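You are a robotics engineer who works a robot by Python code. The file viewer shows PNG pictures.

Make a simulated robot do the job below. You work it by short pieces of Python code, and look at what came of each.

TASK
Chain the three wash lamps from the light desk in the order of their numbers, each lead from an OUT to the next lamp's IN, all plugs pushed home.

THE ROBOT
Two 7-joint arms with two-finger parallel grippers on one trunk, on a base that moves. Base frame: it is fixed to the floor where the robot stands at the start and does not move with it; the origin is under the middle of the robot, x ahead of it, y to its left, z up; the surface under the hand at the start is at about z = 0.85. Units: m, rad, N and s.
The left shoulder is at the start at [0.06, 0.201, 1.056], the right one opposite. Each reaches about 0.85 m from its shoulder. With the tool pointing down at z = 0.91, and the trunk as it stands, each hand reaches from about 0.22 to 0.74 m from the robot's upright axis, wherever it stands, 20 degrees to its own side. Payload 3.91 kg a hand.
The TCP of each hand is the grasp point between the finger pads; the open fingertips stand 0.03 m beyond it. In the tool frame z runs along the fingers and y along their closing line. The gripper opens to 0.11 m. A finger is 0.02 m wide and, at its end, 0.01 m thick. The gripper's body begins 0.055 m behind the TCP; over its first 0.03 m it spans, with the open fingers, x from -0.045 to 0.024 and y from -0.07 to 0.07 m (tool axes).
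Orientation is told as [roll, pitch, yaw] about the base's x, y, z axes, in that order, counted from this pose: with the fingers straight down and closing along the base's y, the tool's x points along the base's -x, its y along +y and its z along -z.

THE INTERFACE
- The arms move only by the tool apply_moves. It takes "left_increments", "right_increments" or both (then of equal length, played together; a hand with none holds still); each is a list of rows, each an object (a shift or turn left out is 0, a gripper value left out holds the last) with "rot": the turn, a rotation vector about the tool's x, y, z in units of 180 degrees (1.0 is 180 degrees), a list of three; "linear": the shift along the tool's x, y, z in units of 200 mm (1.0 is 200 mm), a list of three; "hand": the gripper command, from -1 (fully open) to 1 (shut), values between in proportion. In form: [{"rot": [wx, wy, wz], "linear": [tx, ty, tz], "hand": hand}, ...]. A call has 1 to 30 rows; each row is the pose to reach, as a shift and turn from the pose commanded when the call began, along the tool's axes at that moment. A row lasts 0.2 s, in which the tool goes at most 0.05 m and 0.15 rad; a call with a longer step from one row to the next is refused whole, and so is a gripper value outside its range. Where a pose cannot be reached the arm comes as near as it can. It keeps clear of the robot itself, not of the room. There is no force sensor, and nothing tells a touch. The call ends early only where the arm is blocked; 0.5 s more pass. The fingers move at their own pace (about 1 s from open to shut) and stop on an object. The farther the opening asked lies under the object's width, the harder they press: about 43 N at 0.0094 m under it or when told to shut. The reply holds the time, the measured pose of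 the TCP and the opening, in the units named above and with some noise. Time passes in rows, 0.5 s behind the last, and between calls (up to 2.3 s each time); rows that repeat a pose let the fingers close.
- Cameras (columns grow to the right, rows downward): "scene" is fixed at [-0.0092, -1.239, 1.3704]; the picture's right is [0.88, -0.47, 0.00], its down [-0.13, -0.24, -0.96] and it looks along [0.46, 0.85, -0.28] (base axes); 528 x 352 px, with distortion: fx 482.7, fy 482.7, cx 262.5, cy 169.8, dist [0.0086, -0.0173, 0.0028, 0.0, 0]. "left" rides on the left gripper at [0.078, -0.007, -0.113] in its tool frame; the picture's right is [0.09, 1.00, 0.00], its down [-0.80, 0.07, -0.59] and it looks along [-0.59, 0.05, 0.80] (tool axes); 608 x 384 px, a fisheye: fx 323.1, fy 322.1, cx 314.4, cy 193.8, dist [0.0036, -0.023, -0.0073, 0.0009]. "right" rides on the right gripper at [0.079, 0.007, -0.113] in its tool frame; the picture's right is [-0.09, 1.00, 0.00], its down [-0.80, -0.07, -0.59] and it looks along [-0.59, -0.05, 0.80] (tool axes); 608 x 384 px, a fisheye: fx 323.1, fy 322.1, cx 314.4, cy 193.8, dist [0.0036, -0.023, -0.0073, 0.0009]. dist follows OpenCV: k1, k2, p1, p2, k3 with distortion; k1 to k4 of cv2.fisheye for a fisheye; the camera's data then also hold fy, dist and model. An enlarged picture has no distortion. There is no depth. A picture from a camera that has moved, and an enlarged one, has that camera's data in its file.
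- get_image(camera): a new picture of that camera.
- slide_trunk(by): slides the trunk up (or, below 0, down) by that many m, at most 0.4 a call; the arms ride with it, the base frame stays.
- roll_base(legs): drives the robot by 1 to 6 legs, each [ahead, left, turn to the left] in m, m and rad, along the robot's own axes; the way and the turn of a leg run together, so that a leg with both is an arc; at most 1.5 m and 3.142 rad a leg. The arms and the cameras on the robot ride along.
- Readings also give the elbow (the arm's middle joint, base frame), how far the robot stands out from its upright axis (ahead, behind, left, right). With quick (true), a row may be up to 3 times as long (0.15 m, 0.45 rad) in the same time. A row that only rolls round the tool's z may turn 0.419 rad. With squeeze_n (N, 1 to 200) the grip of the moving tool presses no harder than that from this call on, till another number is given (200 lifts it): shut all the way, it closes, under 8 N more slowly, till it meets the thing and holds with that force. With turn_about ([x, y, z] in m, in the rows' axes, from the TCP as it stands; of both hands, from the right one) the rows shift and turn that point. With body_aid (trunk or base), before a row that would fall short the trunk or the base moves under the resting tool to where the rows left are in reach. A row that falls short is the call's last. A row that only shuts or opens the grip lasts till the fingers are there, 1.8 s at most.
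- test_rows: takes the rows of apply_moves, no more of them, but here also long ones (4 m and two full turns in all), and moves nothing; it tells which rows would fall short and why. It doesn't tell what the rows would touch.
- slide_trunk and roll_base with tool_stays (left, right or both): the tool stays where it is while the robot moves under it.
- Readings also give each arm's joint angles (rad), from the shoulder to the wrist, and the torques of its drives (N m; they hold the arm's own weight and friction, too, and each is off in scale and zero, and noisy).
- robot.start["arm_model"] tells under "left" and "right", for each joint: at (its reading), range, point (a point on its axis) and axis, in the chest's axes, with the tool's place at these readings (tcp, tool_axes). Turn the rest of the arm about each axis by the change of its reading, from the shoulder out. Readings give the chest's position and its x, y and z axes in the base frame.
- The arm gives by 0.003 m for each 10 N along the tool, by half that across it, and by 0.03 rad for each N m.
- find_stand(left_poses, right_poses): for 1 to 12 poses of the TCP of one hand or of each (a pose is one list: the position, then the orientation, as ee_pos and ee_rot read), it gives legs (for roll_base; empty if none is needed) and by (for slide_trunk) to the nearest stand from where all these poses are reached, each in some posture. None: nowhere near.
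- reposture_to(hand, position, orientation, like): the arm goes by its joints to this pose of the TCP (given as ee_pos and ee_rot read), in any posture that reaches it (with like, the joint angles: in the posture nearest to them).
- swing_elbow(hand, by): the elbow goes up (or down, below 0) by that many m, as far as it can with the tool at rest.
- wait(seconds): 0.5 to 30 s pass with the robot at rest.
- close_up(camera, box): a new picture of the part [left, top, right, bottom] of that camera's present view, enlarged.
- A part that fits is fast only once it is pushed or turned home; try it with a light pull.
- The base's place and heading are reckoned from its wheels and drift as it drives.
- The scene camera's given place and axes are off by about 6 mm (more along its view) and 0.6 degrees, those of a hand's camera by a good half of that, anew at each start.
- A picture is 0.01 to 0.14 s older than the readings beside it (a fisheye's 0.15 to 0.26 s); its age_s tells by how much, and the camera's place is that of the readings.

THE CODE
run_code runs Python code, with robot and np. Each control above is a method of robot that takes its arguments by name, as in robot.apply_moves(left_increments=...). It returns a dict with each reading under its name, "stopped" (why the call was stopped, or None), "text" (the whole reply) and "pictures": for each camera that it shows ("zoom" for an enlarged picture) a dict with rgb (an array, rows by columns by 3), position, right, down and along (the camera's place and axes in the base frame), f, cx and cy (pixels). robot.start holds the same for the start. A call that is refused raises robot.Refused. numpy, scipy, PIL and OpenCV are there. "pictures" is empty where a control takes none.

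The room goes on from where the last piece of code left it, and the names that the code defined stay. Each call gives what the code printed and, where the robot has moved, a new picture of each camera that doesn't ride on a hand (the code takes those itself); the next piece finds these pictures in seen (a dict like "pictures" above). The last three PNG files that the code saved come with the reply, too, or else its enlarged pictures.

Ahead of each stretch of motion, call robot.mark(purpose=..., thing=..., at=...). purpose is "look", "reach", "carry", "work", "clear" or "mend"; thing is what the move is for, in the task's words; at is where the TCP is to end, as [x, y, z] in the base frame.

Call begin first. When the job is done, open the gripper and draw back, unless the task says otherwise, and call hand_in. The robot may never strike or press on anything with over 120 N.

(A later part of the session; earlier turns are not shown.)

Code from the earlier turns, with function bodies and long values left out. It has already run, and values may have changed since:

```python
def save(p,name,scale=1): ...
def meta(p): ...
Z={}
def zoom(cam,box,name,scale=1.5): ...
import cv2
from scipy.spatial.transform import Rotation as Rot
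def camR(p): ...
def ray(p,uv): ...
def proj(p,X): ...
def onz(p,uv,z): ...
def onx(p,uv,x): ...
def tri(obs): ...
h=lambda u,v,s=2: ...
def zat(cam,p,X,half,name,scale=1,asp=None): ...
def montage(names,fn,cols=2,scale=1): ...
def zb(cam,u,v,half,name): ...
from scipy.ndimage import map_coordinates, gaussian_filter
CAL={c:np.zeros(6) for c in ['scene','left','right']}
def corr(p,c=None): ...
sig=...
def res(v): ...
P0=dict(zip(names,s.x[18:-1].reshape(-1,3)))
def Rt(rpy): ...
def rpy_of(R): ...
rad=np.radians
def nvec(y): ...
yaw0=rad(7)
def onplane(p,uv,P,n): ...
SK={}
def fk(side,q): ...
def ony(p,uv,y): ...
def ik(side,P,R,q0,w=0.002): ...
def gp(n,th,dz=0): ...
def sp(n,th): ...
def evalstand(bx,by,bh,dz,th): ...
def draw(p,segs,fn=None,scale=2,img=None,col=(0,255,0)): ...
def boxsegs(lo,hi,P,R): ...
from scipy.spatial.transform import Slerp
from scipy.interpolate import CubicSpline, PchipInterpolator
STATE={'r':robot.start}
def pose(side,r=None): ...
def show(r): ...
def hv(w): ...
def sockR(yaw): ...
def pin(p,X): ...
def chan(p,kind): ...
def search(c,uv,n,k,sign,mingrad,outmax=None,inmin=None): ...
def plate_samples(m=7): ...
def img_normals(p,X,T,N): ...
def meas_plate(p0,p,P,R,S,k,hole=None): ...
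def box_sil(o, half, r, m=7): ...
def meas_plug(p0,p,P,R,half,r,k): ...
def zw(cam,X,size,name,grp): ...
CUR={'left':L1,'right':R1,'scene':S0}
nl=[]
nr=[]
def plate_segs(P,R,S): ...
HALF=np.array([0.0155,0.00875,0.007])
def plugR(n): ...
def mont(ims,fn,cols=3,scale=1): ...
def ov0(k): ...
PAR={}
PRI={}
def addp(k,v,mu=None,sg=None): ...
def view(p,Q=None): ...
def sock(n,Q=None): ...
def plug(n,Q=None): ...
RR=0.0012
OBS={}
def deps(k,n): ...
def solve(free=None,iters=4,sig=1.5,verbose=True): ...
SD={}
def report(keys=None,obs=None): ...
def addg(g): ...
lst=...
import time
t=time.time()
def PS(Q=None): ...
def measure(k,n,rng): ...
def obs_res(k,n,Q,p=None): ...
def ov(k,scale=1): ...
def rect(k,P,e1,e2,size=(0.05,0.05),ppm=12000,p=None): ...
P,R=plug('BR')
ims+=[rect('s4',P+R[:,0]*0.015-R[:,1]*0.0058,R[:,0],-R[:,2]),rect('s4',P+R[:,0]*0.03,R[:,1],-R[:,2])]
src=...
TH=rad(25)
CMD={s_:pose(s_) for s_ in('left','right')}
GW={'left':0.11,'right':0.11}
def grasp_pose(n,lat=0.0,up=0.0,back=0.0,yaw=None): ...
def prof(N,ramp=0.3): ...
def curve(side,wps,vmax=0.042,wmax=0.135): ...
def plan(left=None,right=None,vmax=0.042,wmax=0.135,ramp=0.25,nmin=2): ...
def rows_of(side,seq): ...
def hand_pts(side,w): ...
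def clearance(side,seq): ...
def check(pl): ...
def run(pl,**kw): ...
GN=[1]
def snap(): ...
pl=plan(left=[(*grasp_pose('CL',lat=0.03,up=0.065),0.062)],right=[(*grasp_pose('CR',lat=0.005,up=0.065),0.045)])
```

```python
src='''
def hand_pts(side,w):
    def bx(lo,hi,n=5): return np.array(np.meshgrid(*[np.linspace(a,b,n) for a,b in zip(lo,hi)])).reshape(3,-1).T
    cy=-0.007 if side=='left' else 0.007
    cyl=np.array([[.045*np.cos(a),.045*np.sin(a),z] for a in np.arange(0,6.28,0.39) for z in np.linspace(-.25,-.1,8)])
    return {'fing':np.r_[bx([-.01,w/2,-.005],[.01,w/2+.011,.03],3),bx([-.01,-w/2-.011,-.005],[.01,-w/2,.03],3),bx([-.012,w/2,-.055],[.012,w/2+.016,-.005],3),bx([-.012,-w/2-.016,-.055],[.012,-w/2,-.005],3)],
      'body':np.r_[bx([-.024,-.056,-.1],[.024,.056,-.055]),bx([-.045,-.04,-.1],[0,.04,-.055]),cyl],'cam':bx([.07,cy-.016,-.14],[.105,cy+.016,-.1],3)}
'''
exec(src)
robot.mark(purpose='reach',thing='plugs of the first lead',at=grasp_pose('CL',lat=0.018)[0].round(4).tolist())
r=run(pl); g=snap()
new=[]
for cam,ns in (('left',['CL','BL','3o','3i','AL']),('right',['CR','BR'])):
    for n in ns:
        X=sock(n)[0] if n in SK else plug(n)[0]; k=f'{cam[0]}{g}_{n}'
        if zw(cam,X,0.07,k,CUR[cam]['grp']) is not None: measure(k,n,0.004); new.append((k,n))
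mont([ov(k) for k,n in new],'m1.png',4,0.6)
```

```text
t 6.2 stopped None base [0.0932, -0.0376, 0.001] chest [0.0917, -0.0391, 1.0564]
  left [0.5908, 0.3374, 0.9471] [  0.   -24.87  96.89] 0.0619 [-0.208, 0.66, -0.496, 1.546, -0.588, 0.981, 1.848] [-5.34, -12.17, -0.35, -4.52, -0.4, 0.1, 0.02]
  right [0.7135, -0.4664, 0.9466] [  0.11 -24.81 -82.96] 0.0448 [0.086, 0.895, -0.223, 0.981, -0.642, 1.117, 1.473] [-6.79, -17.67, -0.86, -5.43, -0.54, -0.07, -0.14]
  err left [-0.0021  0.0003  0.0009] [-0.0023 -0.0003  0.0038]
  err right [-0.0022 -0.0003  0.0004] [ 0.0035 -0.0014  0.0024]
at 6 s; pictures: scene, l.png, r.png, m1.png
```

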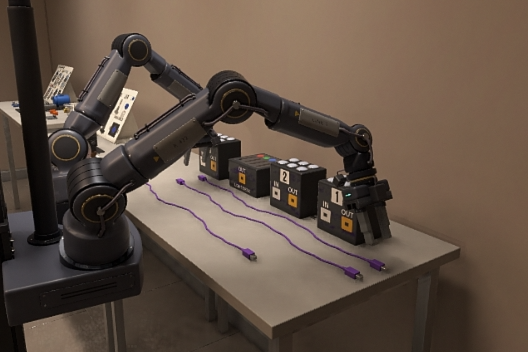

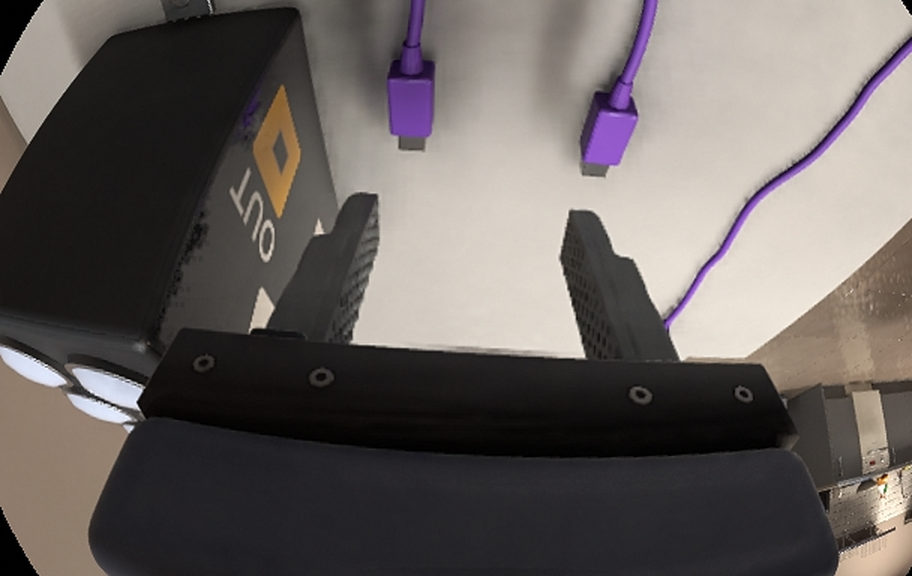

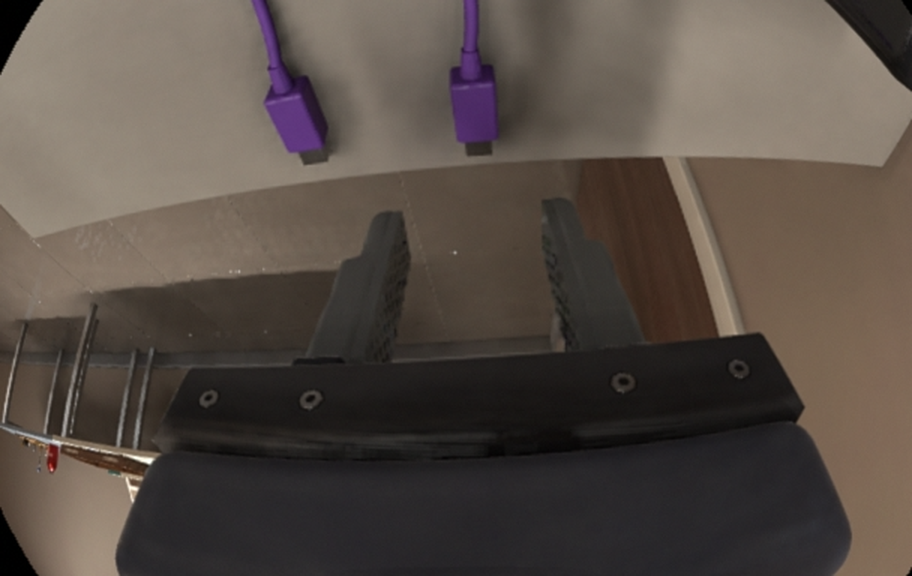

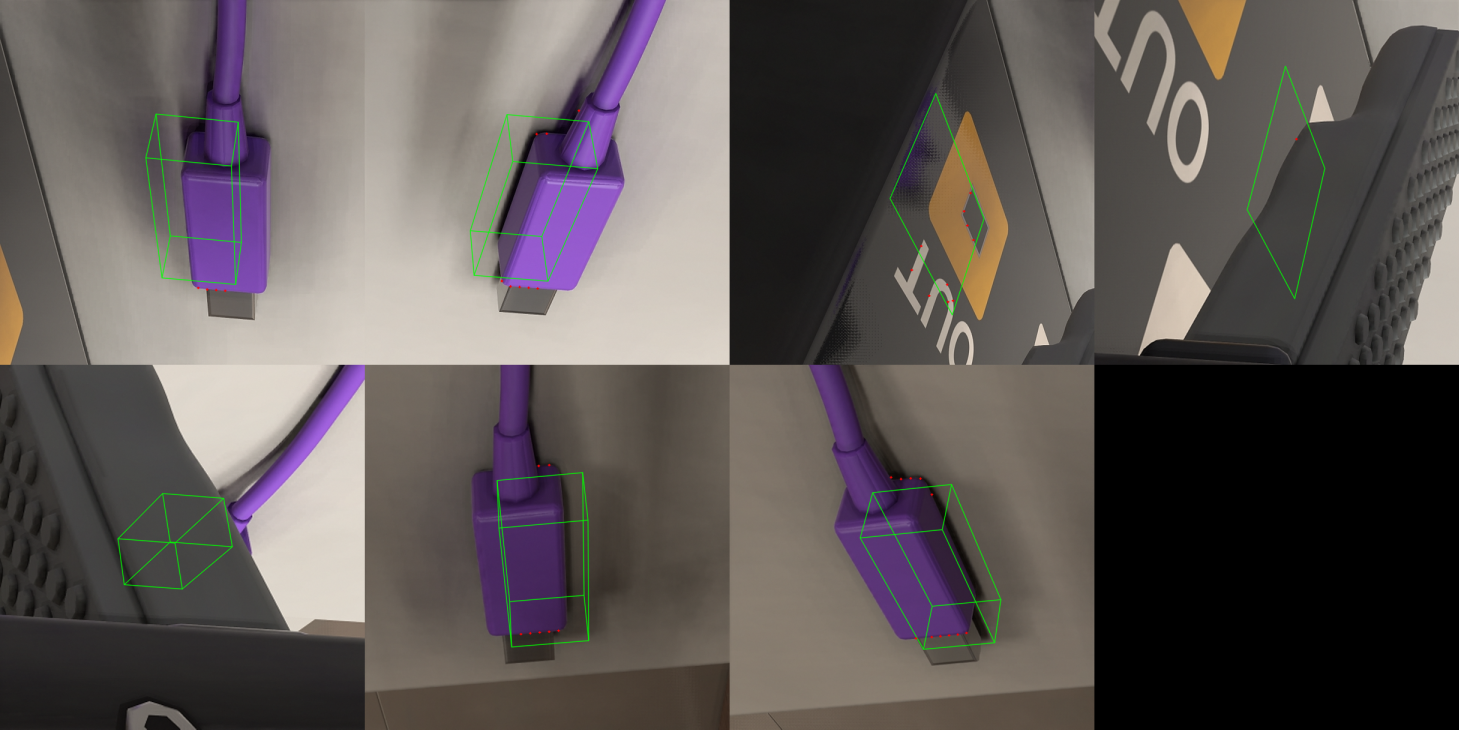

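```python
for k,n in new: OBS.pop((k,n))
old={s_:CUR[s_] for s_ in('left','right')}
g=snap()
for s_ in old: print(s_,old[s_]['position'],CUR[s_]['position'],CUR[s_]['age_s'],pose(s_)[1].T@(CUR[s_]['position']-pose(s_)[0]))
new=[]
for cam,ns in (('left',['CL','BL','3o']),('right',['CR','BR'])):
    for n in ns:
        X=sock(n)[0] if n in SK else plug(n)[0]; k=f'{cam[0]}{g}_{n}'
        zw(cam,X-[0.005,0,0],0.07,k,CUR[cam]['grp']); new.append((k,n))
PAR[f'g_L{g}'][:3]=[0.0065,-0.001,0];PAR[f'g_R{g}'][:3]=[0.005,0,0]
for rng in (0.004,0.003,0.002,0.001):
    for k,n in new: measure(k,n,rng)
    solve(free=[f'g_L{g}',f'g_R{g}'],sig=0.3)
print(PAR[f'g_L{g}'],PAR[f'g_R{g}'])
for it in range(2):
    solve()
    for k,n in new: measure(k,n,0.001)
report()
mont([ov(k) for k,n in new],'m1.png',3,0.7)
```

```text
left [0.6106 0.2213 1.0168] [0.6106 0.2213 1.0168] 0.24 [ 0.0774 -0.0057 -0.1127]
right [ 0.7056 -0.3468  1.0157] [ 0.7056 -0.3468  1.0157] 0.174 [ 0.0796  0.007  -0.1129]
[ 0.0068 -0.001  -0.0007 -0.0015 -0.0023  0.0005] [ 0.0064 -0.0025 -0.0006 -0.0008  0.005  -0.0037]
cal_scene [0.00646, -0.0028, 0.00947, 0.00156, 0.00503, -0.00557] +- [0.00154, 0.00197, 0.00181, 0.0005, 0.00111, 0.00059]
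cal_left [0.00122, -0.00285, 0.00113, 0.00426, -0.00179, -0.00198] +- [0.00065, 0.0015, 0.00115, 0.00116, 0.00111, 0.00114]
cal_right [-5e-05, -0.00349, -0.00099, 0.00325, 0.00099, -0.00578] +- [0.00071, 0.00157, 0.0012, 0.00172, 0.00125, 0.0012]
ep0 [0.00314, -0.00175, 0.00052] +- [0.00077, 0.00087, 0.00107]
g_L0 [0.00072, 0.00016, -0.00137, 0.00079, 0.00218, 0.00049] +- [0.00062, 0.00062, 0.00047, 0.00084, 0.00092, 0.00099]
g_R0 [-0.00055, -0.00026, -3e-05, -0.00041, 0.00076, 0.00024] +- [0.00062, 0.00062, 0.00055, 0.00097, 0.00107, 0.001]
g_L1 [-0.001, 0.0004, 0.00054, -0.00094, -0.00162, -0.00036] +- [0.0006, 0.0006, 0.00046, 0.00084, 0.00092, 0.00088]
g_R1 [-7e-05, 8e-05, -0.0001, 0.00037, -0.00015, 2e-05] +- [0.0006, 0.00059, 0.00052, 0.00096, 0.00106, 0.00093]
tz [0.84772] +- [0.00204]
dims [0.03807, 0.07976, 0.04944, 0.03412] +- [0.00014, 0.00014, 0.00015, 0.00018]
half [0.01567, 0.00881, 0.00729] +- [4e-05, 3e-05, 5e-05]
bias [-0.01838, -0.41217] +- [0.19845, 0.15376]
box_D [0.68243, 0.15959, 0.12462] +- [0.00063, 0.00062, 0.00527]
box_1 [0.73804, -0.28567, 0.12409] +- [0.00064, 0.00069, 0.00183]
box_2 [0.71087, -0.06803, 0.12472] +- [0.00058, 0.00059, 0.00219]
box_3 [0.65397, 0.38723, 0.12511] +- [0.00076, 0.0008, 0.00197]
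plug_AR [0.48227, -0.28314, -1.46452, 0.0, 0.00034] +- [0.00066, 0.0006, 0.00364, 5e-05, 0.0028]
plug_AL [0.39588, 0.54229, 1.67031, -0.0, -0.00012] +- [0.00092, 0.00095, 0.00556, 5e-05, 0.00294]
plug_BR [0.64325, -0.47563, -1.4376, -1e-05, -0.00021] +- [0.00075, 0.00081, 0.00462, 5e-05, 0.00277]
plug_BL [0.53062, 0.34641, 1.70489, -0.0, -0.00033] +- [0.00074, 0.00072, 0.00426, 5e-05, 0.00284]
plug_CR [0.7185, -0.4724, -1.44647, 0.0, -0.00035] +- [0.00074, 0.00084, 0.00376, 5e-05, 0.00282]
plug_CL [0.61538, 0.35078, 1.69035, 0.0, -2e-05] +- [0.00073, 0.00074, 0.00401, 5e-05, 0.00273]
g_L2 [0.0, 0.0, 0.0, 0.0, 0.0, 0.0] +- [0.0007, 0.0007, 0.0007, 0.0012, 0.0012, 0.0012]
g_R2 [0.0, 0.0, 0.0, 0.0, 0.0, 0.0] +- [0.0007, 0.0007, 0.0007, 0.0012, 0.0012, 0.0012]
g_L3 [0.00051, -6e-05, 0.0007, 0.00021, -5e-05, -0.00012] +- [0.00067, 0.00069, 0.00054, 0.00114, 0.00108, 0.00107]
g_R3 [0.00024, -0.00033, 0.00024, -0.00033, 0.00021, 0.00013] +- [0.00066, 0.00067, 0.00056, 0.00118, 0.00113, 0.00111]
[('l_desk', 'D', 28, 0.17), ('l_3', '3o', 28, 0.08), ('l_3', 'CL', 34, 0.26), ('l_AR', 'AR', 44, 0.17), ('l_AL', 'AL', 44, 0.23), ('l_BCR', 'BR', 45, 0.13), ('l_BCR', 'CR', 45, 0.17), ('r1', 'AR', 43, 0.22), ('r_3', '3o', 28, 0.06), ('r_3', 'CL', 44, 0.39), ('r_BCL', 'CL', 44, 0.33), ('s4', 'BR', 33, 0.22), ('s4', 'CR', 34, 0.29), ('s5', 'AR', 34, 0.58), ('s_AL', 'AL', 39, 0.14), ('s_BCL', 'BL', 47, 0.18), ('s_BCL', 'CL', 45, 0.13), ('s_3', '3i', 28, 0.05), ('s_3', '3o', 28, 0.06), ('s_desk', 'D', 28, 0.08), ('s_2', '2i', 28, 0.04), ('s_2', '2o', 28, 0.05), ('s_1', '1i', 28, 0.08), ('s_1', '1o', 28, 0.08), ('l1_D', 'D', 28, 0.13), ('l1_2i', '2i', 28, 0.09), ('l1_3i', '3i', 20, 0.16), ('l1_1o', '1o', 28, 0.11), ('l1_AR', 'AR', 42, 0.31), ('l1_AL', 'AL', 35, 0.38), ('l1_BL', 'BL', 44, 0.28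), ('l1_CR', 'CR', 45, 0.12), ('r1_D', 'D', 28, 0.09), ('r1_2o', '2o', 28, 0.06), ('r1_1i', '1i', 28, 0.09), ('r1_1o', '1o', 27, 0.08), ('r1_AR', 'AR', 43, 0.45), ('l3_CL', 'CL', 28, 0.27), ('l3_BL', 'BL', 39, 0.26), ('l3_3o', '3o', 28, 0.07), ('r3_CR', 'CR', 43, 0.73), ('r3_BR', 'BR', 44, 0.24)]
at 6 s; pictures: l.png, r.png, m1.png
```

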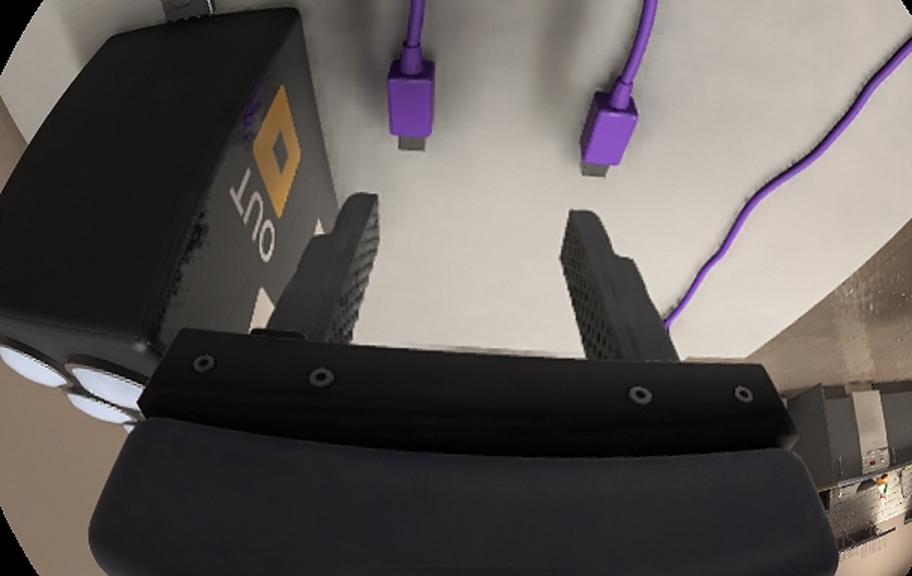

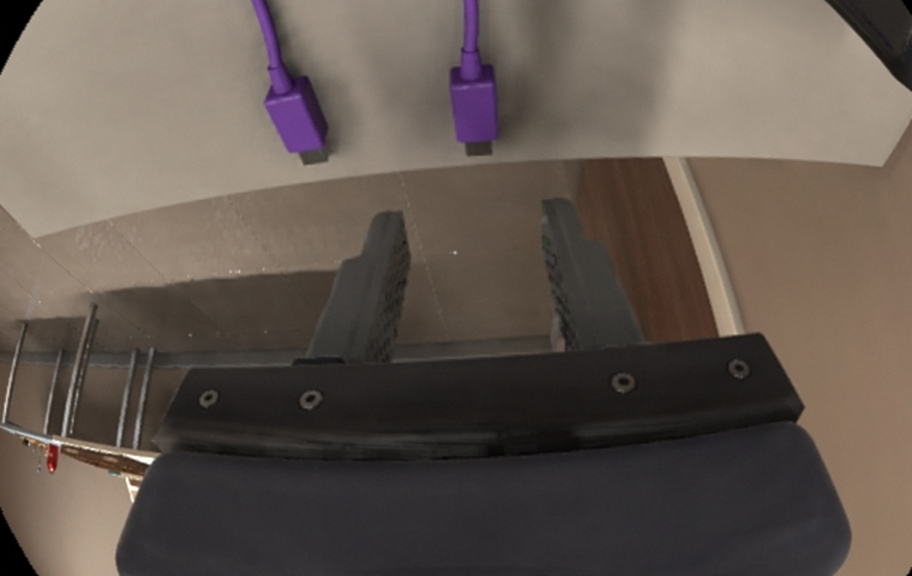

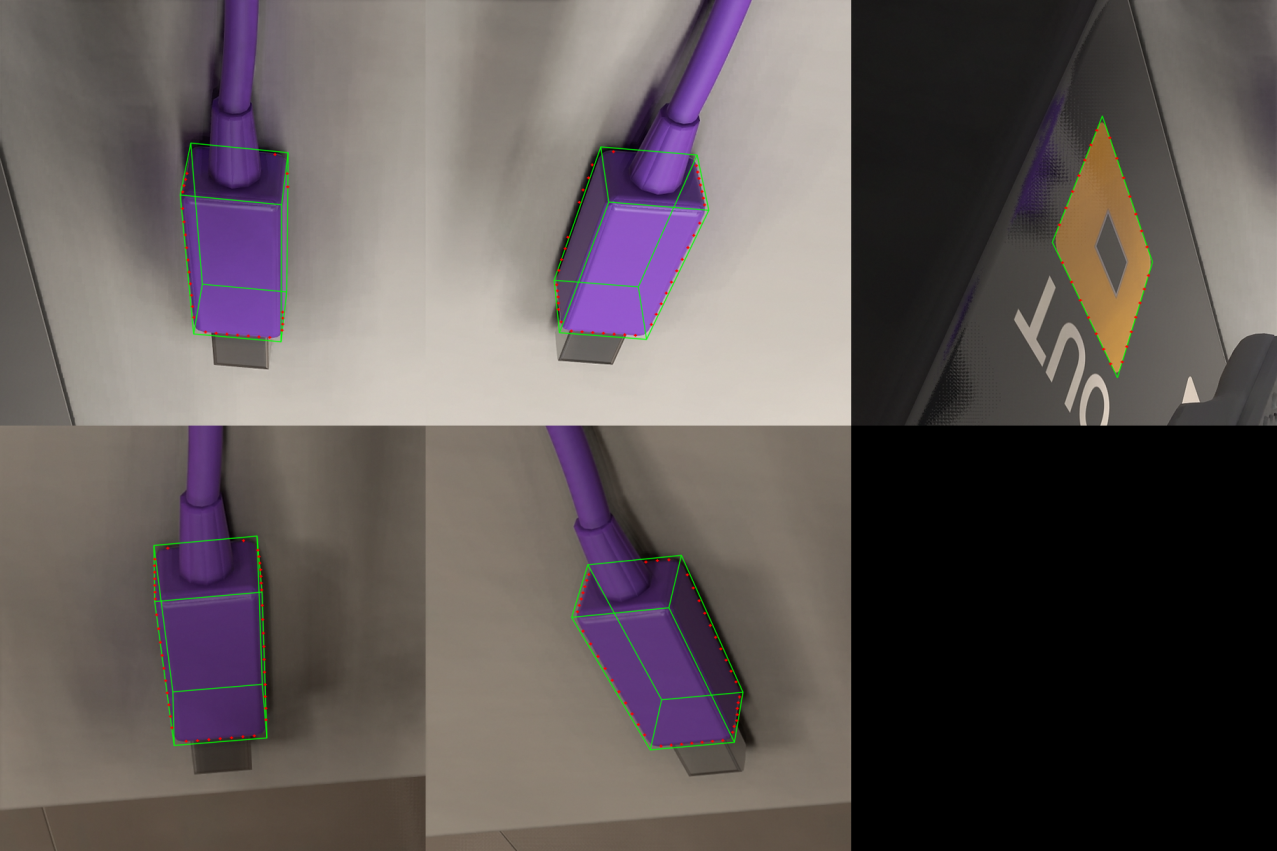

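```python
def tool_from_cam(side):
    p=view(CUR[side]); c=PAR['cal_'+side]; R=np.stack([p['right'],p['down'],p['along']],1)@Rot.from_rotvec(c[3:]).as_matrix().T; o=p['position']-R@c[:3]
    Rt_=R@MOUNT[side][1].T; return o-Rt_@MOUNT[side][0],Rt_
def orth(M): u,s,vt=np.linalg.svd(M); return u@vt
MOUNT={'left':(np.array([0.0784,-0.0069,-0.1131]),orth(np.array([[0.0885,-0.8003,-0.593],[0.996,0.071,0.053],[0,-0.5953,0.8035]]))),
       'right':(np.array([0.079,0.007,-0.1129]),orth(np.array([[-0.0885,-0.801,-0.592],[0.996,-0.0713,-0.0526],[0,-0.5943,0.8042]])))}
for s_ in MOUNT:
    P,R=tool_from_cam(s_);print(s_,P,pose(s_)[0],np.degrees(rpy_of(R)),np.degrees(rpy_of(pose(s_)[1])))
def fing_segs(P,R,w): return boxsegs([-.01,w/2,-.0],[.01,w/2+.01,.03],P,R)+boxsegs([-.01,-w/2-.01,-.0],[.01,-w/2,.03],P,R)
P,R=tool_from_cam('right')
z=zw('scene',P+[0,0,-0.04],0.1,'s3_rf',None); a=draw(view(z),fing_segs(P,R,0.045),scale=2)
P0r,R0r=np.array([0.3985+0.003,-0.2001-0.0017,1.1504]),Rt([0,0,0]); b=draw(view(Z['s_rf']),fing_segs(P0r,R0r,0.11),scale=2)
mont([a,b],'m1.png',1)
ims=[]
for s_ in MOUNT:
    P,R=tool_from_cam(s_); z=zw(s_,P+R[:,2]*0.025,0.09,f'{s_[0]}3_f',CUR[s_]['grp']); ims.append(draw(view(z),fing_segs(P,R,STATE['r'][s_+'_grip_width']),scale=1.3))
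mont(ims,'m2.png',2)
```

```text
left [0.5901 0.3383 0.9479] [0.5908 0.3374 0.9471] [  0.0216 -24.8675  96.8187] [  0.     -24.8664  96.8872]
right [ 0.7137 -0.4662  0.9467] [ 0.7135 -0.4664  0.9466] [ -0.0202 -24.8515 -82.8378] [  0.1146 -24.8091 -82.9643]
at 6 s; pictures: m1.png, m2.png
```

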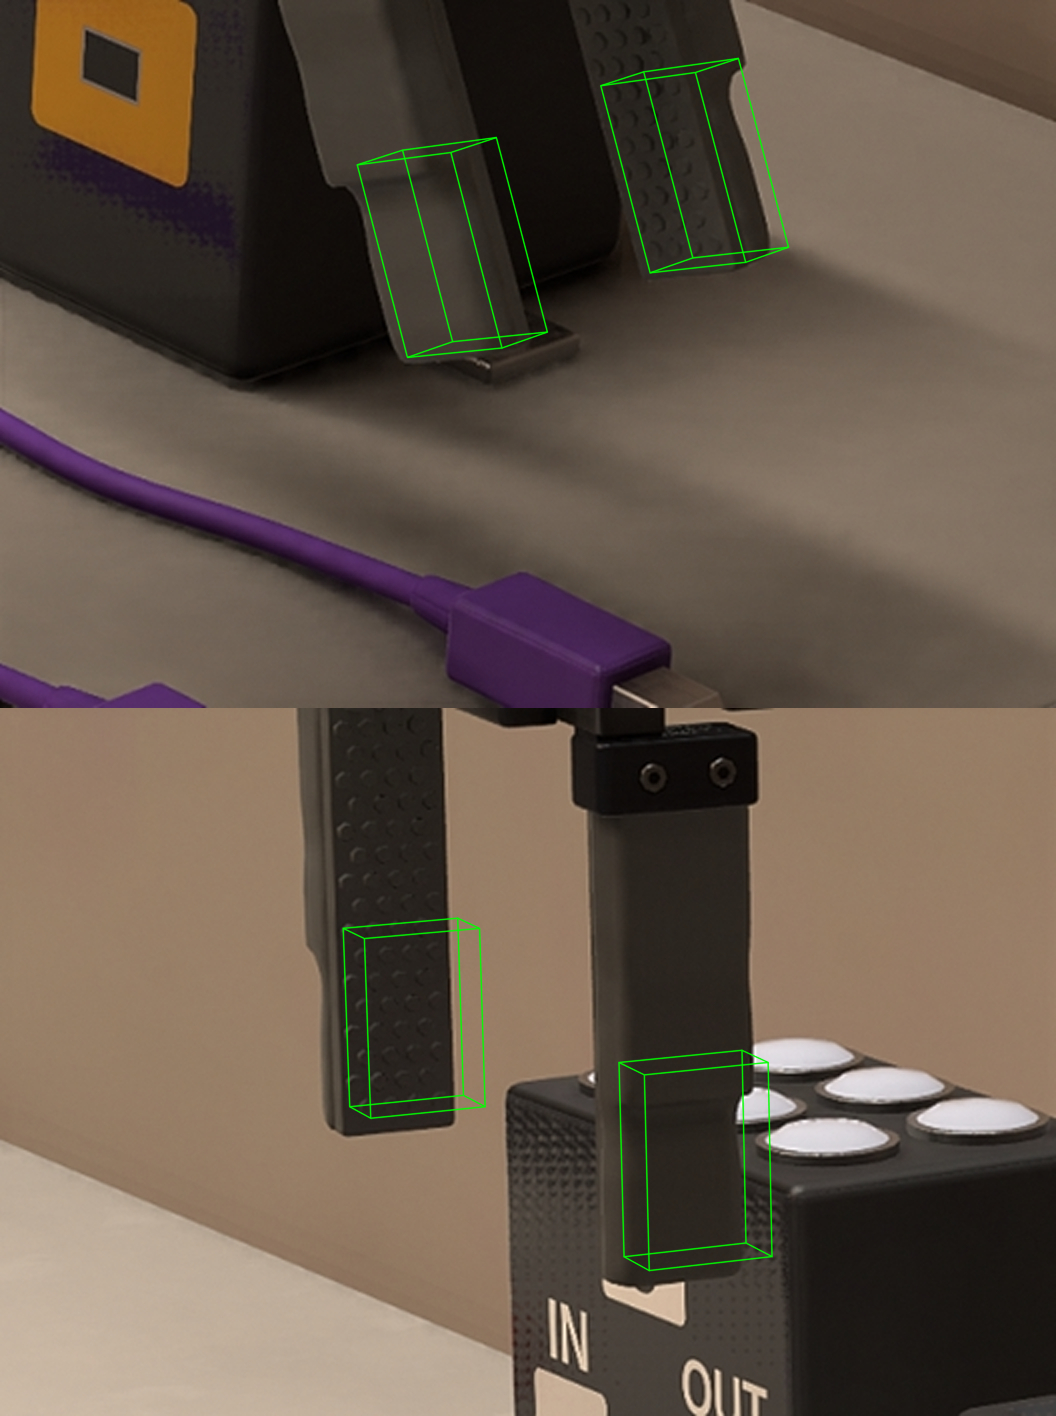

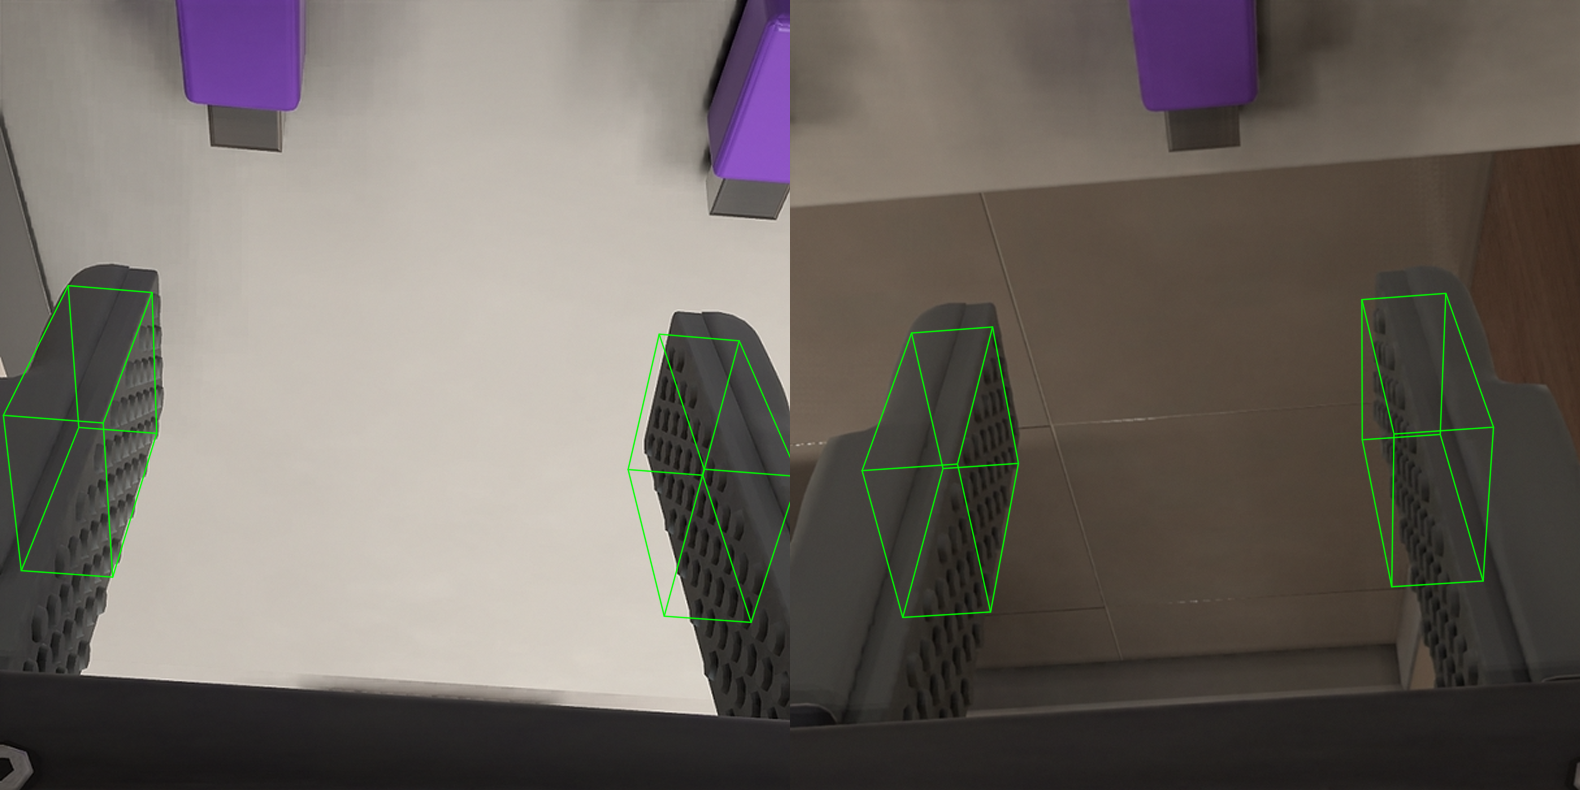

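```python
src='''
EXTRA={}
def tool_of(p0,Q):
    side=p0['cam']; Q2=dict(Q);Q2['cal_'+side]=np.zeros(6); p=view(p0,Q2); R=np.stack([p['right'],p['down'],p['along']],1)@MOUNT[side][1].T
    return p['position']-R@MOUNT[side][0],R
def solve(free=None,iters=4,sig=1.5,verbose=True):
    free=list(PAR) if free is None else free; idx={};N=0
    for k in free: idx[k]=np.arange(N,N+len(PAR[k]));N+=len(PAR[k])
    terms=[(deps(k,n),(lambda Q,k=k,n=n:obs_res(k,n,Q)),True) for (k,n) in OBS]+[(d,f,False) for d,f in EXTRA.values()]
    for it in range(iters):
        H=np.zeros((N,N));g=np.zeros(N)
        for k in free:
            if k in PRI: mu,sg=PRI[k];H[idx[k],idx[k]]+=1/sg**2;g[idx[k]]+=(PAR[k]-mu)/sg**2
        for dd,fn,rob in terms:
            dp=[d for d in dd if d in idx]
            if not dp: continue
            r=fn(PAR)
            if len(r)==0: continue
            J=[];I=[]
            for d in dp:
                for j in range(len(PAR[d])):
                    Q=dict(PAR);Q[d]=PAR[d].copy();Q[d][j]+=1e-6;J.append((fn(Q)-r)/1e-6);I.append(idx[d][j])
            J=np.array(J).T;I=np.array(I)
            if rob: sc=max(0.8,1.5*np.median(np.abs(r))); w=1/(1+(r/sc/1.5)**2)/sig**2
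            else: w=np.ones(len(r))
            H[np.ix_(I,I)]+=J.T@(J*w[:,None]);g[I]+=J.T@(w*r)
        dx=-np.linalg.solve(H+1e-3*np.eye(N),g)
        for k in free: PAR[k]=PAR[k]+dx[idx[k]]
    C=np.linalg.inv(H+1e-3*np.eye(N)); SD.update({k:np.sqrt(np.diag(C))[idx[k]] for k in free})
    for c in CAL: CAL[c]=PAR['cal_'+c]
def addfing(name,img,toolimg,w,pts_,sg=2.5):
    def f(Q):
        P,R=tool_of(Z[toolimg],Q); F=Q['fing']; X=np.array([[sx*F[0],sy*(w/2+F[1]),F[2]] for sx,sy,uv in pts_])@R.T+P
        return (pin(view(Z[img],Q),X)-np.array([q[2] for q in pts_])).ravel()/sg
    EXTRA[name]=({'fing','ep0','cal_'+Z[img]['cam'],'g_'+Z[toolimg]['grp']},f)
'''
exec(src)
addp('fing',[0.0095,0.0008,0.030],sg=[0.001,0.001,0.0007])
addfing('fl','l3_f','l3_f',0.062,[(1,-1,h(157,270,1.3)),(1,1,h(676,312,1.3)),(-1,1,h(645,445,1.3))])
addfing('fr','r3_f','r3_f',0.045,[(1,-1,h(204,304,1.3)),(1,1,h(588,272,1.3))])
addfing('fl0','l_BCL','l_BCL',0.11,[(1,1,(371,83)),(-1,1,(294,315))],3)
addfing('fs0','s_rf','r1',0.11,[(1,1,h(343,428)),(-1,1,h(454,419))],1.5)
addfing('fs3','s3_rf','r3_f',0.045,[(1,1,h(645,278))],2)
solve(iters=5)
report([k for k in PAR],obs=new)
for k,(d,f) in EXTRA.items(): print(k,f(PAR).round(1))
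```

```text
cal_scene [0.00611, -0.00559, 0.00847, 0.00156, 0.00633, -0.00499] +- [0.00135, 0.00094, 0.00154, 0.00046, 0.00096, 0.00055]
cal_left [-9e-05, 0.00055, -0.00049, 0.00454, -0.00264, -0.0007] +- [0.00025, 0.00044, 0.00062, 0.00113, 0.00105, 0.00101]
cal_right [-0.00085, -0.00027, -0.00164, 0.00255, 0.00059, -0.00447] +- [0.00031, 0.00055, 0.00058, 0.0014, 0.00116, 0.00109]
ep0 [0.00216, -0.00112, 0.0003] +- [0.00071, 0.00079, 0.00105]
g_L0 [0.00117, 0.00032, -0.00154, 0.00088, 0.00202, 0.00078] +- [0.00057, 0.00057, 0.00045, 0.00083, 0.00092, 0.00098]
g_R0 [-0.00105, -0.00038, 0.0003, -0.00069, 0.00066, 0.00037] +- [0.00057, 0.00057, 0.00044, 0.00093, 0.00104, 0.00098]
g_L1 [-0.00136, 0.00094, 0.00044, -0.00083, -0.00143, -0.00029] +- [0.00053, 0.00047, 0.00044, 0.00083, 0.00091, 0.00087]
g_R1 [-0.00128, 0.0003, 0.00042, 0.00033, 0.00067, -5e-05] +- [0.00051, 0.00049, 0.00048, 0.00091, 0.00101, 0.00092]
tz [0.85072] +- [0.00082]
dims [0.03807, 0.07976, 0.04943, 0.03413] +- [0.00014, 0.00012, 0.00014, 0.00018]
half [0.01568, 0.00882, 0.00729] +- [4e-05, 3e-05, 5e-05]
bias [-0.0133, -0.4516] +- [0.19839, 0.15267]
box_D [0.6839, 0.15862, 0.12318] +- [0.0005, 0.00049, 0.00525]
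box_1 [0.7388, -0.28677, 0.12272] +- [0.00052, 0.00051, 0.00175]
box_2 [0.71198, -0.06909, 0.12299] +- [0.00046, 0.00044, 0.0021]
box_3 [0.6558, 0.38641, 0.12351] +- [0.00061, 0.00065, 0.00187]
plug_AR [0.48305, -0.28387, -1.46599, 1e-05, 0.00037] +- [0.00046, 0.00047, 0.00358, 5e-05, 0.0028]
plug_AL [0.39787, 0.54192, 1.66898, 0.0, -0.00013] +- [0.00071, 0.0008, 0.00554, 5e-05, 0.00294]
plug_BR [0.64369, -0.47654, -1.43815, -0.0, -0.00031] +- [0.00059, 0.00061, 0.00457, 5e-05, 0.00277]
plug_BL [0.53236, 0.34575, 1.70363, -0.0, -0.00032] +- [0.00056, 0.0006, 0.00422, 5e-05, 0.00284]
plug_CR [0.71897, -0.47345, -1.44739, -0.0, -0.00046] +- [0.0006, 0.00062, 0.00375, 5e-05, 0.00282]
plug_CL [0.61713, 0.34996, 1.68872, 0.0, 4e-05] +- [0.00057, 0.00061, 0.00398, 5e-05, 0.00273]
g_L2 [0.0, 0.0, 0.0, 0.0, 0.0, 0.0] +- [0.0007, 0.0007, 0.0007, 0.0012, 0.0012, 0.0012]
g_R2 [0.0, 0.0, 0.0, 0.0, 0.0, 0.0] +- [0.0007, 0.0007, 0.0007, 0.0012, 0.0012, 0.0012]
g_L3 [0.00103, -0.00113, 3e-05, -0.00045, -0.00031, -0.00026] +- [0.00058, 0.00058, 0.00042, 0.00112, 0.00107, 0.00105]
g_R3 [0.00135, -7e-05, 0.00026, -0.00034, -0.00052, 0.0008] +- [0.00059, 0.0006, 0.00047, 0.00116, 0.00111, 0.0011]
fing [0.00977, 0.00095, 0.0298] +- [0.00013, 0.00019, 0.00064]
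[('l3_CL', 'CL', 28, 0.24), ('l3_BL', 'BL', 39, 0.22), ('l3_3o', '3o', 28, 0.08), ('r3_CR', 'CR', 43, 0.75), ('r3_BR', 'BR', 44, 0.19)]
fl [ 0.1 -0.3 -0.2 -0.2 -0.2 -0.3]
fr [-0.8 -0.2 -0.4  0.6]
fl0 [ 0.   0.4 -0.1  0.6]
fs0 [ 0.3  0.3  0.6 -0.4]
fs3 [1.4 1.1]
at 6 s; pictures: none, as the robot has not moved
```

```python
PRI['tz']=(np.array([0.85]),np.array([0.001])); solve(iters=2); print(PAR['tz'])
def resync(side):
    P1,R1_=tool_of(CUR[side],PAR); P2,R2=pose(side)
    CMD[side]=(0.65*P1+0.35*P2, Rot.from_matrix([R1_,R2]).mean().as_matrix())
for s_ in('left','right'): resync(s_)
gl=grasp_pose('CL',lat=0.018); gr=grasp_pose('CR')
pl=plan(left=[(*grasp_pose('CL',lat=0.019,up=0.025),0.064),(*gl,0.064)],right=[(*grasp_pose('CR',up=0.025),0.045),(*gr,0.045)],vmax=0.018,ramp=0.35)
pl['left'].append((*gl,0.0)); pl['right'].append((*gr,0.0))
check(pl)
r=run(pl); g=snap()
```

```text
[0.8504]
left 6 rows {'fing-table': (0.002, 5), 'fing-box': (0.0129, 4), 'body-table': (0.0731, 4), 'body-box': (0.0049, 4), 'cam-table': (0.0797, 5), 'cam-box': (0.0384, 5)}
right 6 rows {'fing-table': (0.002, 5), 'fing-box': (0.0639, 4), 'body-table': (0.0731, 4), 'body-box': (0.0141, 5), 'cam-table': (0.0797, 5), 'cam-box': (0.0196, 2)}
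hand gap 0.499
every row is in reach
t 9.5 stopped None base [0.0932, -0.0376, 0.001] chest [0.0917, -0.0392, 1.0564]
  left [0.6002, 0.3389, 0.8841] [  0.   -25.38  96.49] 0.0167 [-0.161, 0.805, -0.503, 1.538, -0.588, 0.848, 1.901] [-4.6, -12.43, -0.5, -3.99, -0.26, 0.07, -0.05]
  right [0.7171, -0.4627, 0.8862] [ -0.06 -25.38 -83.37] 0.0169 [0.101, 0.998, -0.251, 0.995, -0.653, 1.014, 1.546] [-6.75, -17.49, -0.86, -5.21, -0.42, 0.04, -0.17]
  err left [-0.0004  0.002   0.0003] [ 0.0066  0.0008 -0.0047]
  err right [-0.0006 -0.0001  0.0024] [-0.0067  0.0001 -0.008 ]
at 10 s; pictures: scene, l.png, r.png
```

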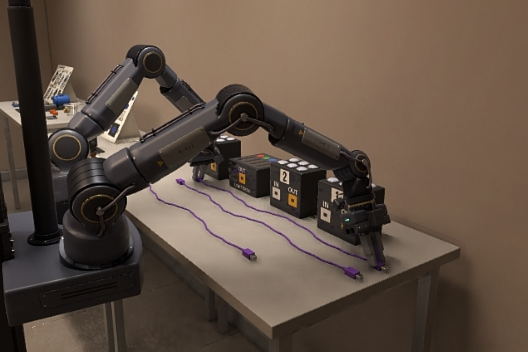

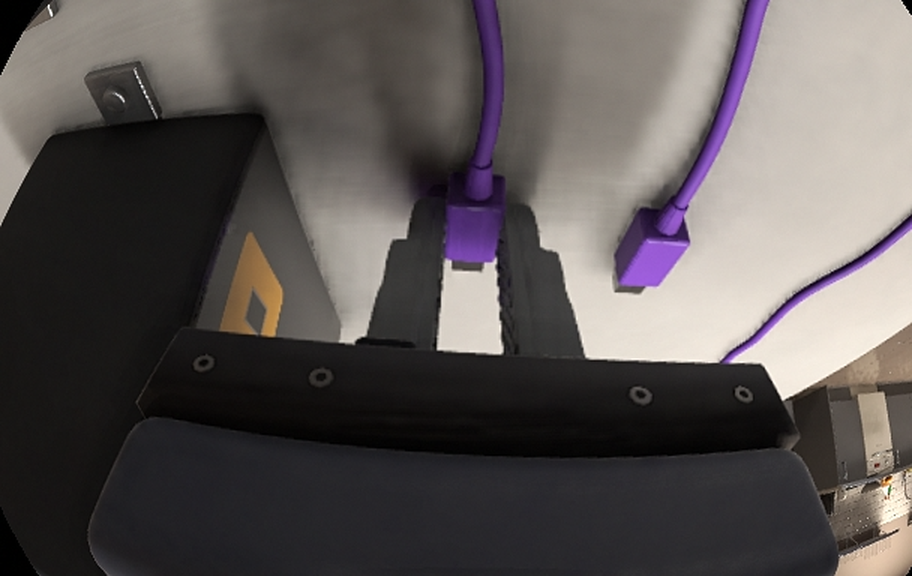

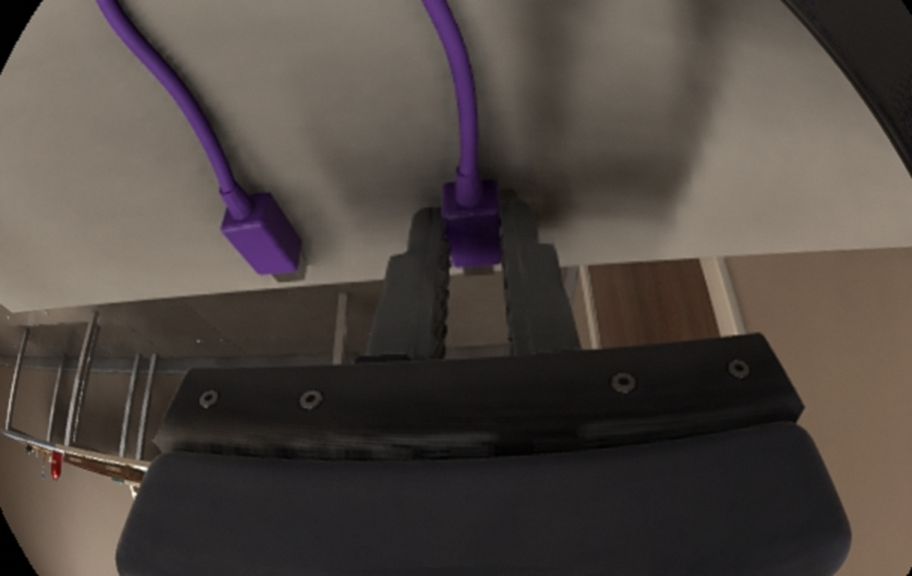

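```python
src='''
def newplug(n,side):
    P,R=tool_of(CUR[side],PAR); y=rpy_of(R)[2]; c=P+0.011*nvec(y)
    addp('plug_'+n,[c[0],c[1],y,0,0],sg=[.02,.02,.1,.0002,.006])
def shoot(cam,n,size=0.06,tag=''):
    X=sock(n)[0] if n in SK else plug(n)[0]; k=f'{cam[0]}{GN[0]}_{n}{tag}'
    return k if zw(cam,X,size,k,CUR[cam].get('grp')) is not None else None
def fit(new,free,rngs=(0.003,0.002,0.001,0.0006)):
    for rng in rngs:
        for k,n in new: measure(k,n,rng)
        solve(free=free,iters=3,sig=0.7)
HOLD={}
def inhand(side,n):
    P,R=tool_of(CUR[side],PAR); Pp,Rp=plug(n); HOLD[side]=(R.T@(Pp-P),R.T@Rp)
    Rn=Rt([0,-TH,0]); print(side,n,'plug in level hand frame',(Rn@HOLD[side][0]).round(4),np.degrees(Rot.from_matrix(Rn@HOLD[side][1]).as_euler('xyz')).round(2))
'''
exec(src)
newplug('CLg','left');newplug('CRg','right')
new=[(shoot('left','CLg'),'CLg'),(shoot('right','CRg'),'CRg'),(shoot('left','BL'),'BL'),(shoot('right','BR'),'BR'),(shoot('scene','CRg'),'CRg')]
fit(new,['plug_CLg','plug_CRg',f'g_L{g}',f'g_R{g}'])
solve(iters=2)
report(['plug_CLg','plug_CRg','plug_CR',f'g_L{g}',f'g_R{g}','tz','half'],new)
inhand('left','CLg');inhand('right','CRg')
mont([ov(k) for k,n in new],'m1.png',3,0.8)
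```

```text
plug_CLg [0.59742, 0.34587, 1.6945, -8e-05, 0.00088] +- [0.00047, 0.00057, 0.00529, 0.00019, 0.00496]
plug_CRg [0.71875, -0.47369, -1.46254, 7e-05, -0.0031] +- [0.00049, 0.00053, 0.00363, 0.00011, 0.00472]
plug_CR [0.71877, -0.47375, -1.44752, -0.0, -0.00034] +- [0.00049, 0.00051, 0.00369, 5e-05, 0.00281]
g_L4 [5e-05, -0.00056, 0.001, 0.0002, 7e-05, -0.00021] +- [0.00048, 0.00049, 0.00039, 0.00115, 0.00116, 0.00116]
g_R4 [0.00048, 0.00039, -0.00064, 0.00061, -1e-05, 0.0002] +- [0.00047, 0.00048, 0.0004, 0.00114, 0.00114, 0.00114]
tz [0.85044] +- [0.00059]
half [0.01569, 0.00879, 0.00728] +- [4e-05, 3e-05, 4e-05]
[('l4_CLg', 'CLg', 29, 0.52), ('r4_CRg', 'CRg', 41, 1.61), ('l4_BL', 'BL', 41, 0.61), ('r4_BR', 'BR', 44, 0.59), ('s4_CRg', 'CRg', 19, 0.25)]
left CLg plug in level hand frame [ 0.0077  0.     -0.0263] [0.   0.45 0.65]
right CRg plug in level hand frame [ 0.0112  0.     -0.0283] [ 0.11  0.11 -0.36]
at 10 s; pictures: m1.png
```

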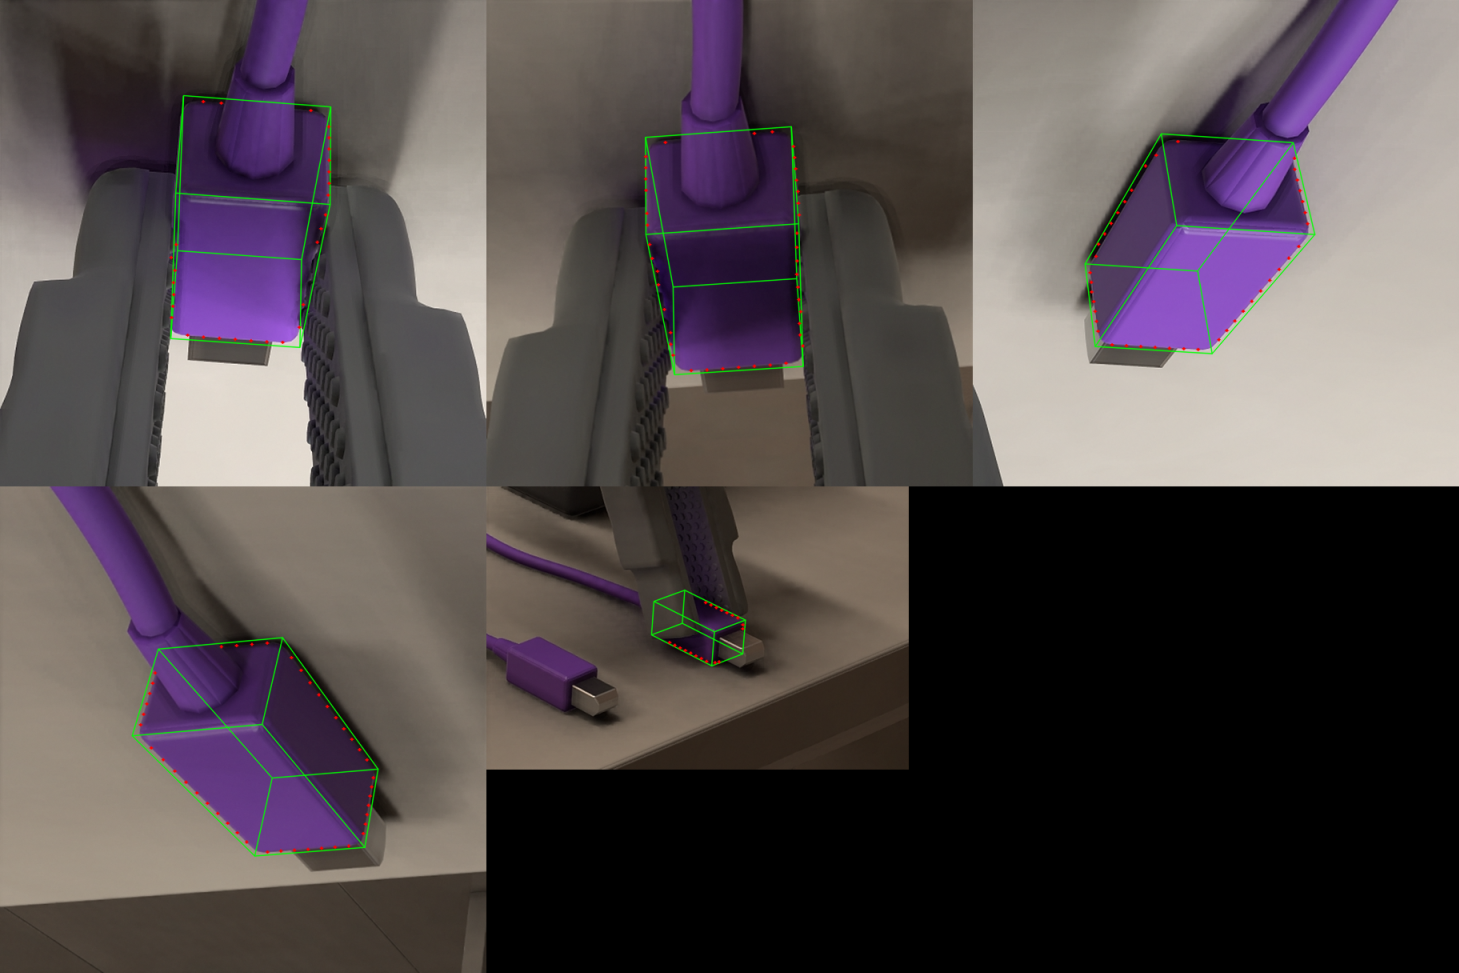

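```python
src='''
NOSE=0.029
def ins_pose(side,n,gap,dy=0,dz=0):
    S,Rs=sock(n); Pp=S+Rs@np.array([-NOSE-gap,dy,dz]); R=Rs@HOLD[side][1].T
    return Pp-R@HOLD[side][0],R
def carry_wps(side,n,gap=0.012,out=0.035,lift=0.06):
    P0_,R0_=CMD[side]; P1,R1_=ins_pose(side,n,gap); sl=Slerp([0,1],Rot.from_matrix([R0_,R1_])); n0=nvec(yaw0)
    d0=(P0_-P1)@n0
    a=P0_+[0,0,0.035]-n0*0.008+0.04*(P1-P0_)*[1,1,0]
    m=0.5*(P0_+P1); m=m-n0*max(0,(m-P1)@n0+out); m[2]=P0_[2]+lift+0.01
    e=P1-n0*0.02+[0,0,0.008]+0.06*(P0_-P1)*[1,1,0]
    return [(a,sl(0.04).as_matrix()),(m,sl(0.55).as_matrix()),(e,sl(0.97).as_matrix()),(P1,R1_)]
'''
exec(src)
for s_ in('left','right'): resync(s_)
pl=plan(left=carry_wps('left','D'),right=carry_wps('right','1i'),vmax=0.035,wmax=0.12)
check(pl)
for s_ in pl:
    print(np.array([np.r_[P,np.degrees(rpy_of(R))] for P,R,w in pl[s_]]).round(3))
```

```text
left 18 rows {'fing-table': (0.0065, 0), 'fing-box': (0.0268, 17), 'body-table': (0.0773, 0), 'body-box': (0.0073, 0), 'cam-table': (0.0832, 0), 'cam-box': (0.0419, 0)}
right 18 rows {'fing-table': (0.0086, 0), 'fing-box': (0.0304, 17), 'body-table': (0.0794, 0), 'body-box': (0.0159, 0), 'cam-table': (0.0854, 0), 'cam-box': (0.0202, 0)}
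hand gap 0.297
every row is in reach
[[  0.598   0.338   0.888   0.001 -25.392  96.123]
 [  0.595   0.335   0.903   0.001 -25.393  95.005]
 [  0.592   0.327   0.922  -0.001 -25.395  91.459]
 [  0.591   0.315   0.933  -0.004 -25.399  85.29 ]
 [  0.59    0.302   0.94   -0.007 -25.403  78.642]
 [  0.59    0.29    0.946  -0.009 -25.408  71.977]
 [  0.589   0.277   0.95   -0.01  -25.413  65.312]
 [  0.589   0.265   0.952  -0.011 -25.417  58.646]
 [  0.589   0.252   0.954  -0.011 -25.422  51.98 ]
 [  0.589   0.239   0.954  -0.011 -25.427  45.314]
 [  0.59    0.226   0.953  -0.01  -25.432  38.647]
 [  0.592   0.212   0.951  -0.008 -25.437  31.98 ]
 [  0.595   0.199   0.948  -0.006 -25.442  25.313]
 [  0.6     0.185   0.944  -0.003 -25.446  18.669]
 [  0.607   0.171   0.938   0.    -25.449  12.539]
 [  0.619   0.158   0.932   0.003 -25.452   8.046]
 [  0.632   0.154   0.927   0.004 -25.453   6.74 ]
 [  0.635   0.153   0.926   0.004 -25.453   6.386]]
[[  0.716  -0.462   0.89   -0.094 -25.335 -83.03 ]
 [  0.713  -0.46    0.905  -0.097 -25.333 -81.897]
 [  0.705  -0.452   0.924  -0.105 -25.327 -78.341]
 [  0.695  -0.44    0.935  -0.119 -25.315 -72.122]
 [  0.685  -0.427   0.943  -0.132 -25.3   -65.422]
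 [  0.677  -0.415   0.948  -0.142 -25.285 -58.706]
 [  0.67   -0.401   0.952  -0.151 -25.268 -51.991]
 [  0.665  -0.388   0.954  -0.158 -25.25  -45.276]
 [  0.661  -0.374   0.956  -0.162 -25.232 -38.563]
 [  0.66   -0.36    0.956  -0.164 -25.214 -31.85 ]
 [  0.66   -0.345   0.955  -0.163 -25.195 -25.139]
 [  0.66   -0.331   0.953  -0.16  -25.177 -18.429]
 [  0.661  -0.316   0.95   -0.155 -25.159 -11.719]
 [  0.662  -0.3     0.946  -0.148 -25.141  -5.034]
 [  0.663  -0.282   0.94   -0.139 -25.126   1.133]
 [  0.667  -0.264   0.934  -0.131 -25.116   5.698]
 [  0.679  -0.256   0.93   -0.128 -25.113   7.062]
 [  0.682  -0.254   0.928  -0.128 -25.112   7.432]]
at 10 s; pictures: scene
```

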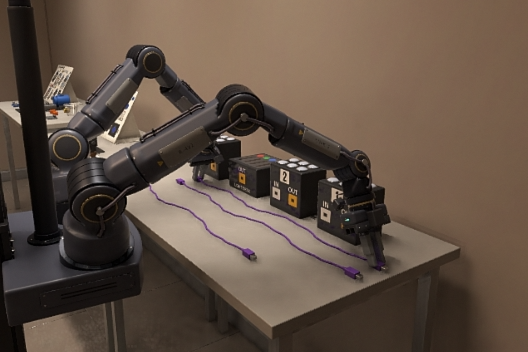

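```python
robot.mark(purpose='carry',thing='first lead, to the light desk OUT and lamp 1 IN',at=pl['left'][-1][0].round(4).tolist())
r=run(pl); g=snap()
ks=[]
for s_,n in(('left','D'),('right','1i')):
    k=f'{s_[0]}{g}_{n}'; zw(s_,sock(n)[0]-nvec(yaw0)*0.02,0.075,k,CUR[s_]['grp']); ks.append(k)
    k=f's{g}_{n}'; zw('scene',sock(n)[0]-nvec(yaw0)*0.02,0.075,k,None); ks.append(k)
mont([Z[k]['rgb'] for k in ks],'m1.png',2)
```

```text
t 13.6 stopped None base [0.0932, -0.0376, 0.001] chest [0.0914, -0.0396, 1.057]
  left [0.6378, 0.1533, 0.9276] [ -0.46 -25.55   6.99] 0.0167 [-0.194, 0.607, -0.134, 1.806, -0.862, 0.436, 0.878] [-4.43, -11.36, 1.73, -4.28, -0.05, -0.28, -0.04]
  right [0.6805, -0.2532, 0.9259] [ -0.11 -25.1    7.28] 0.0169 [0.15, 0.668, 0.201, 1.628, -0.813, 0.532, 0.422] [-5.35, -14.46, 1.94, -4.21, -0.2, -0.5, -0.14]
  err left [0.0025 0.0005 0.0015] [-0.007  -0.0026  0.0071]
  err right [-0.0014  0.0006 -0.0023] [ 0.0002  0.0003 -0.0026]
at 14 s; pictures: scene, l.png, r.png, m1.png
```

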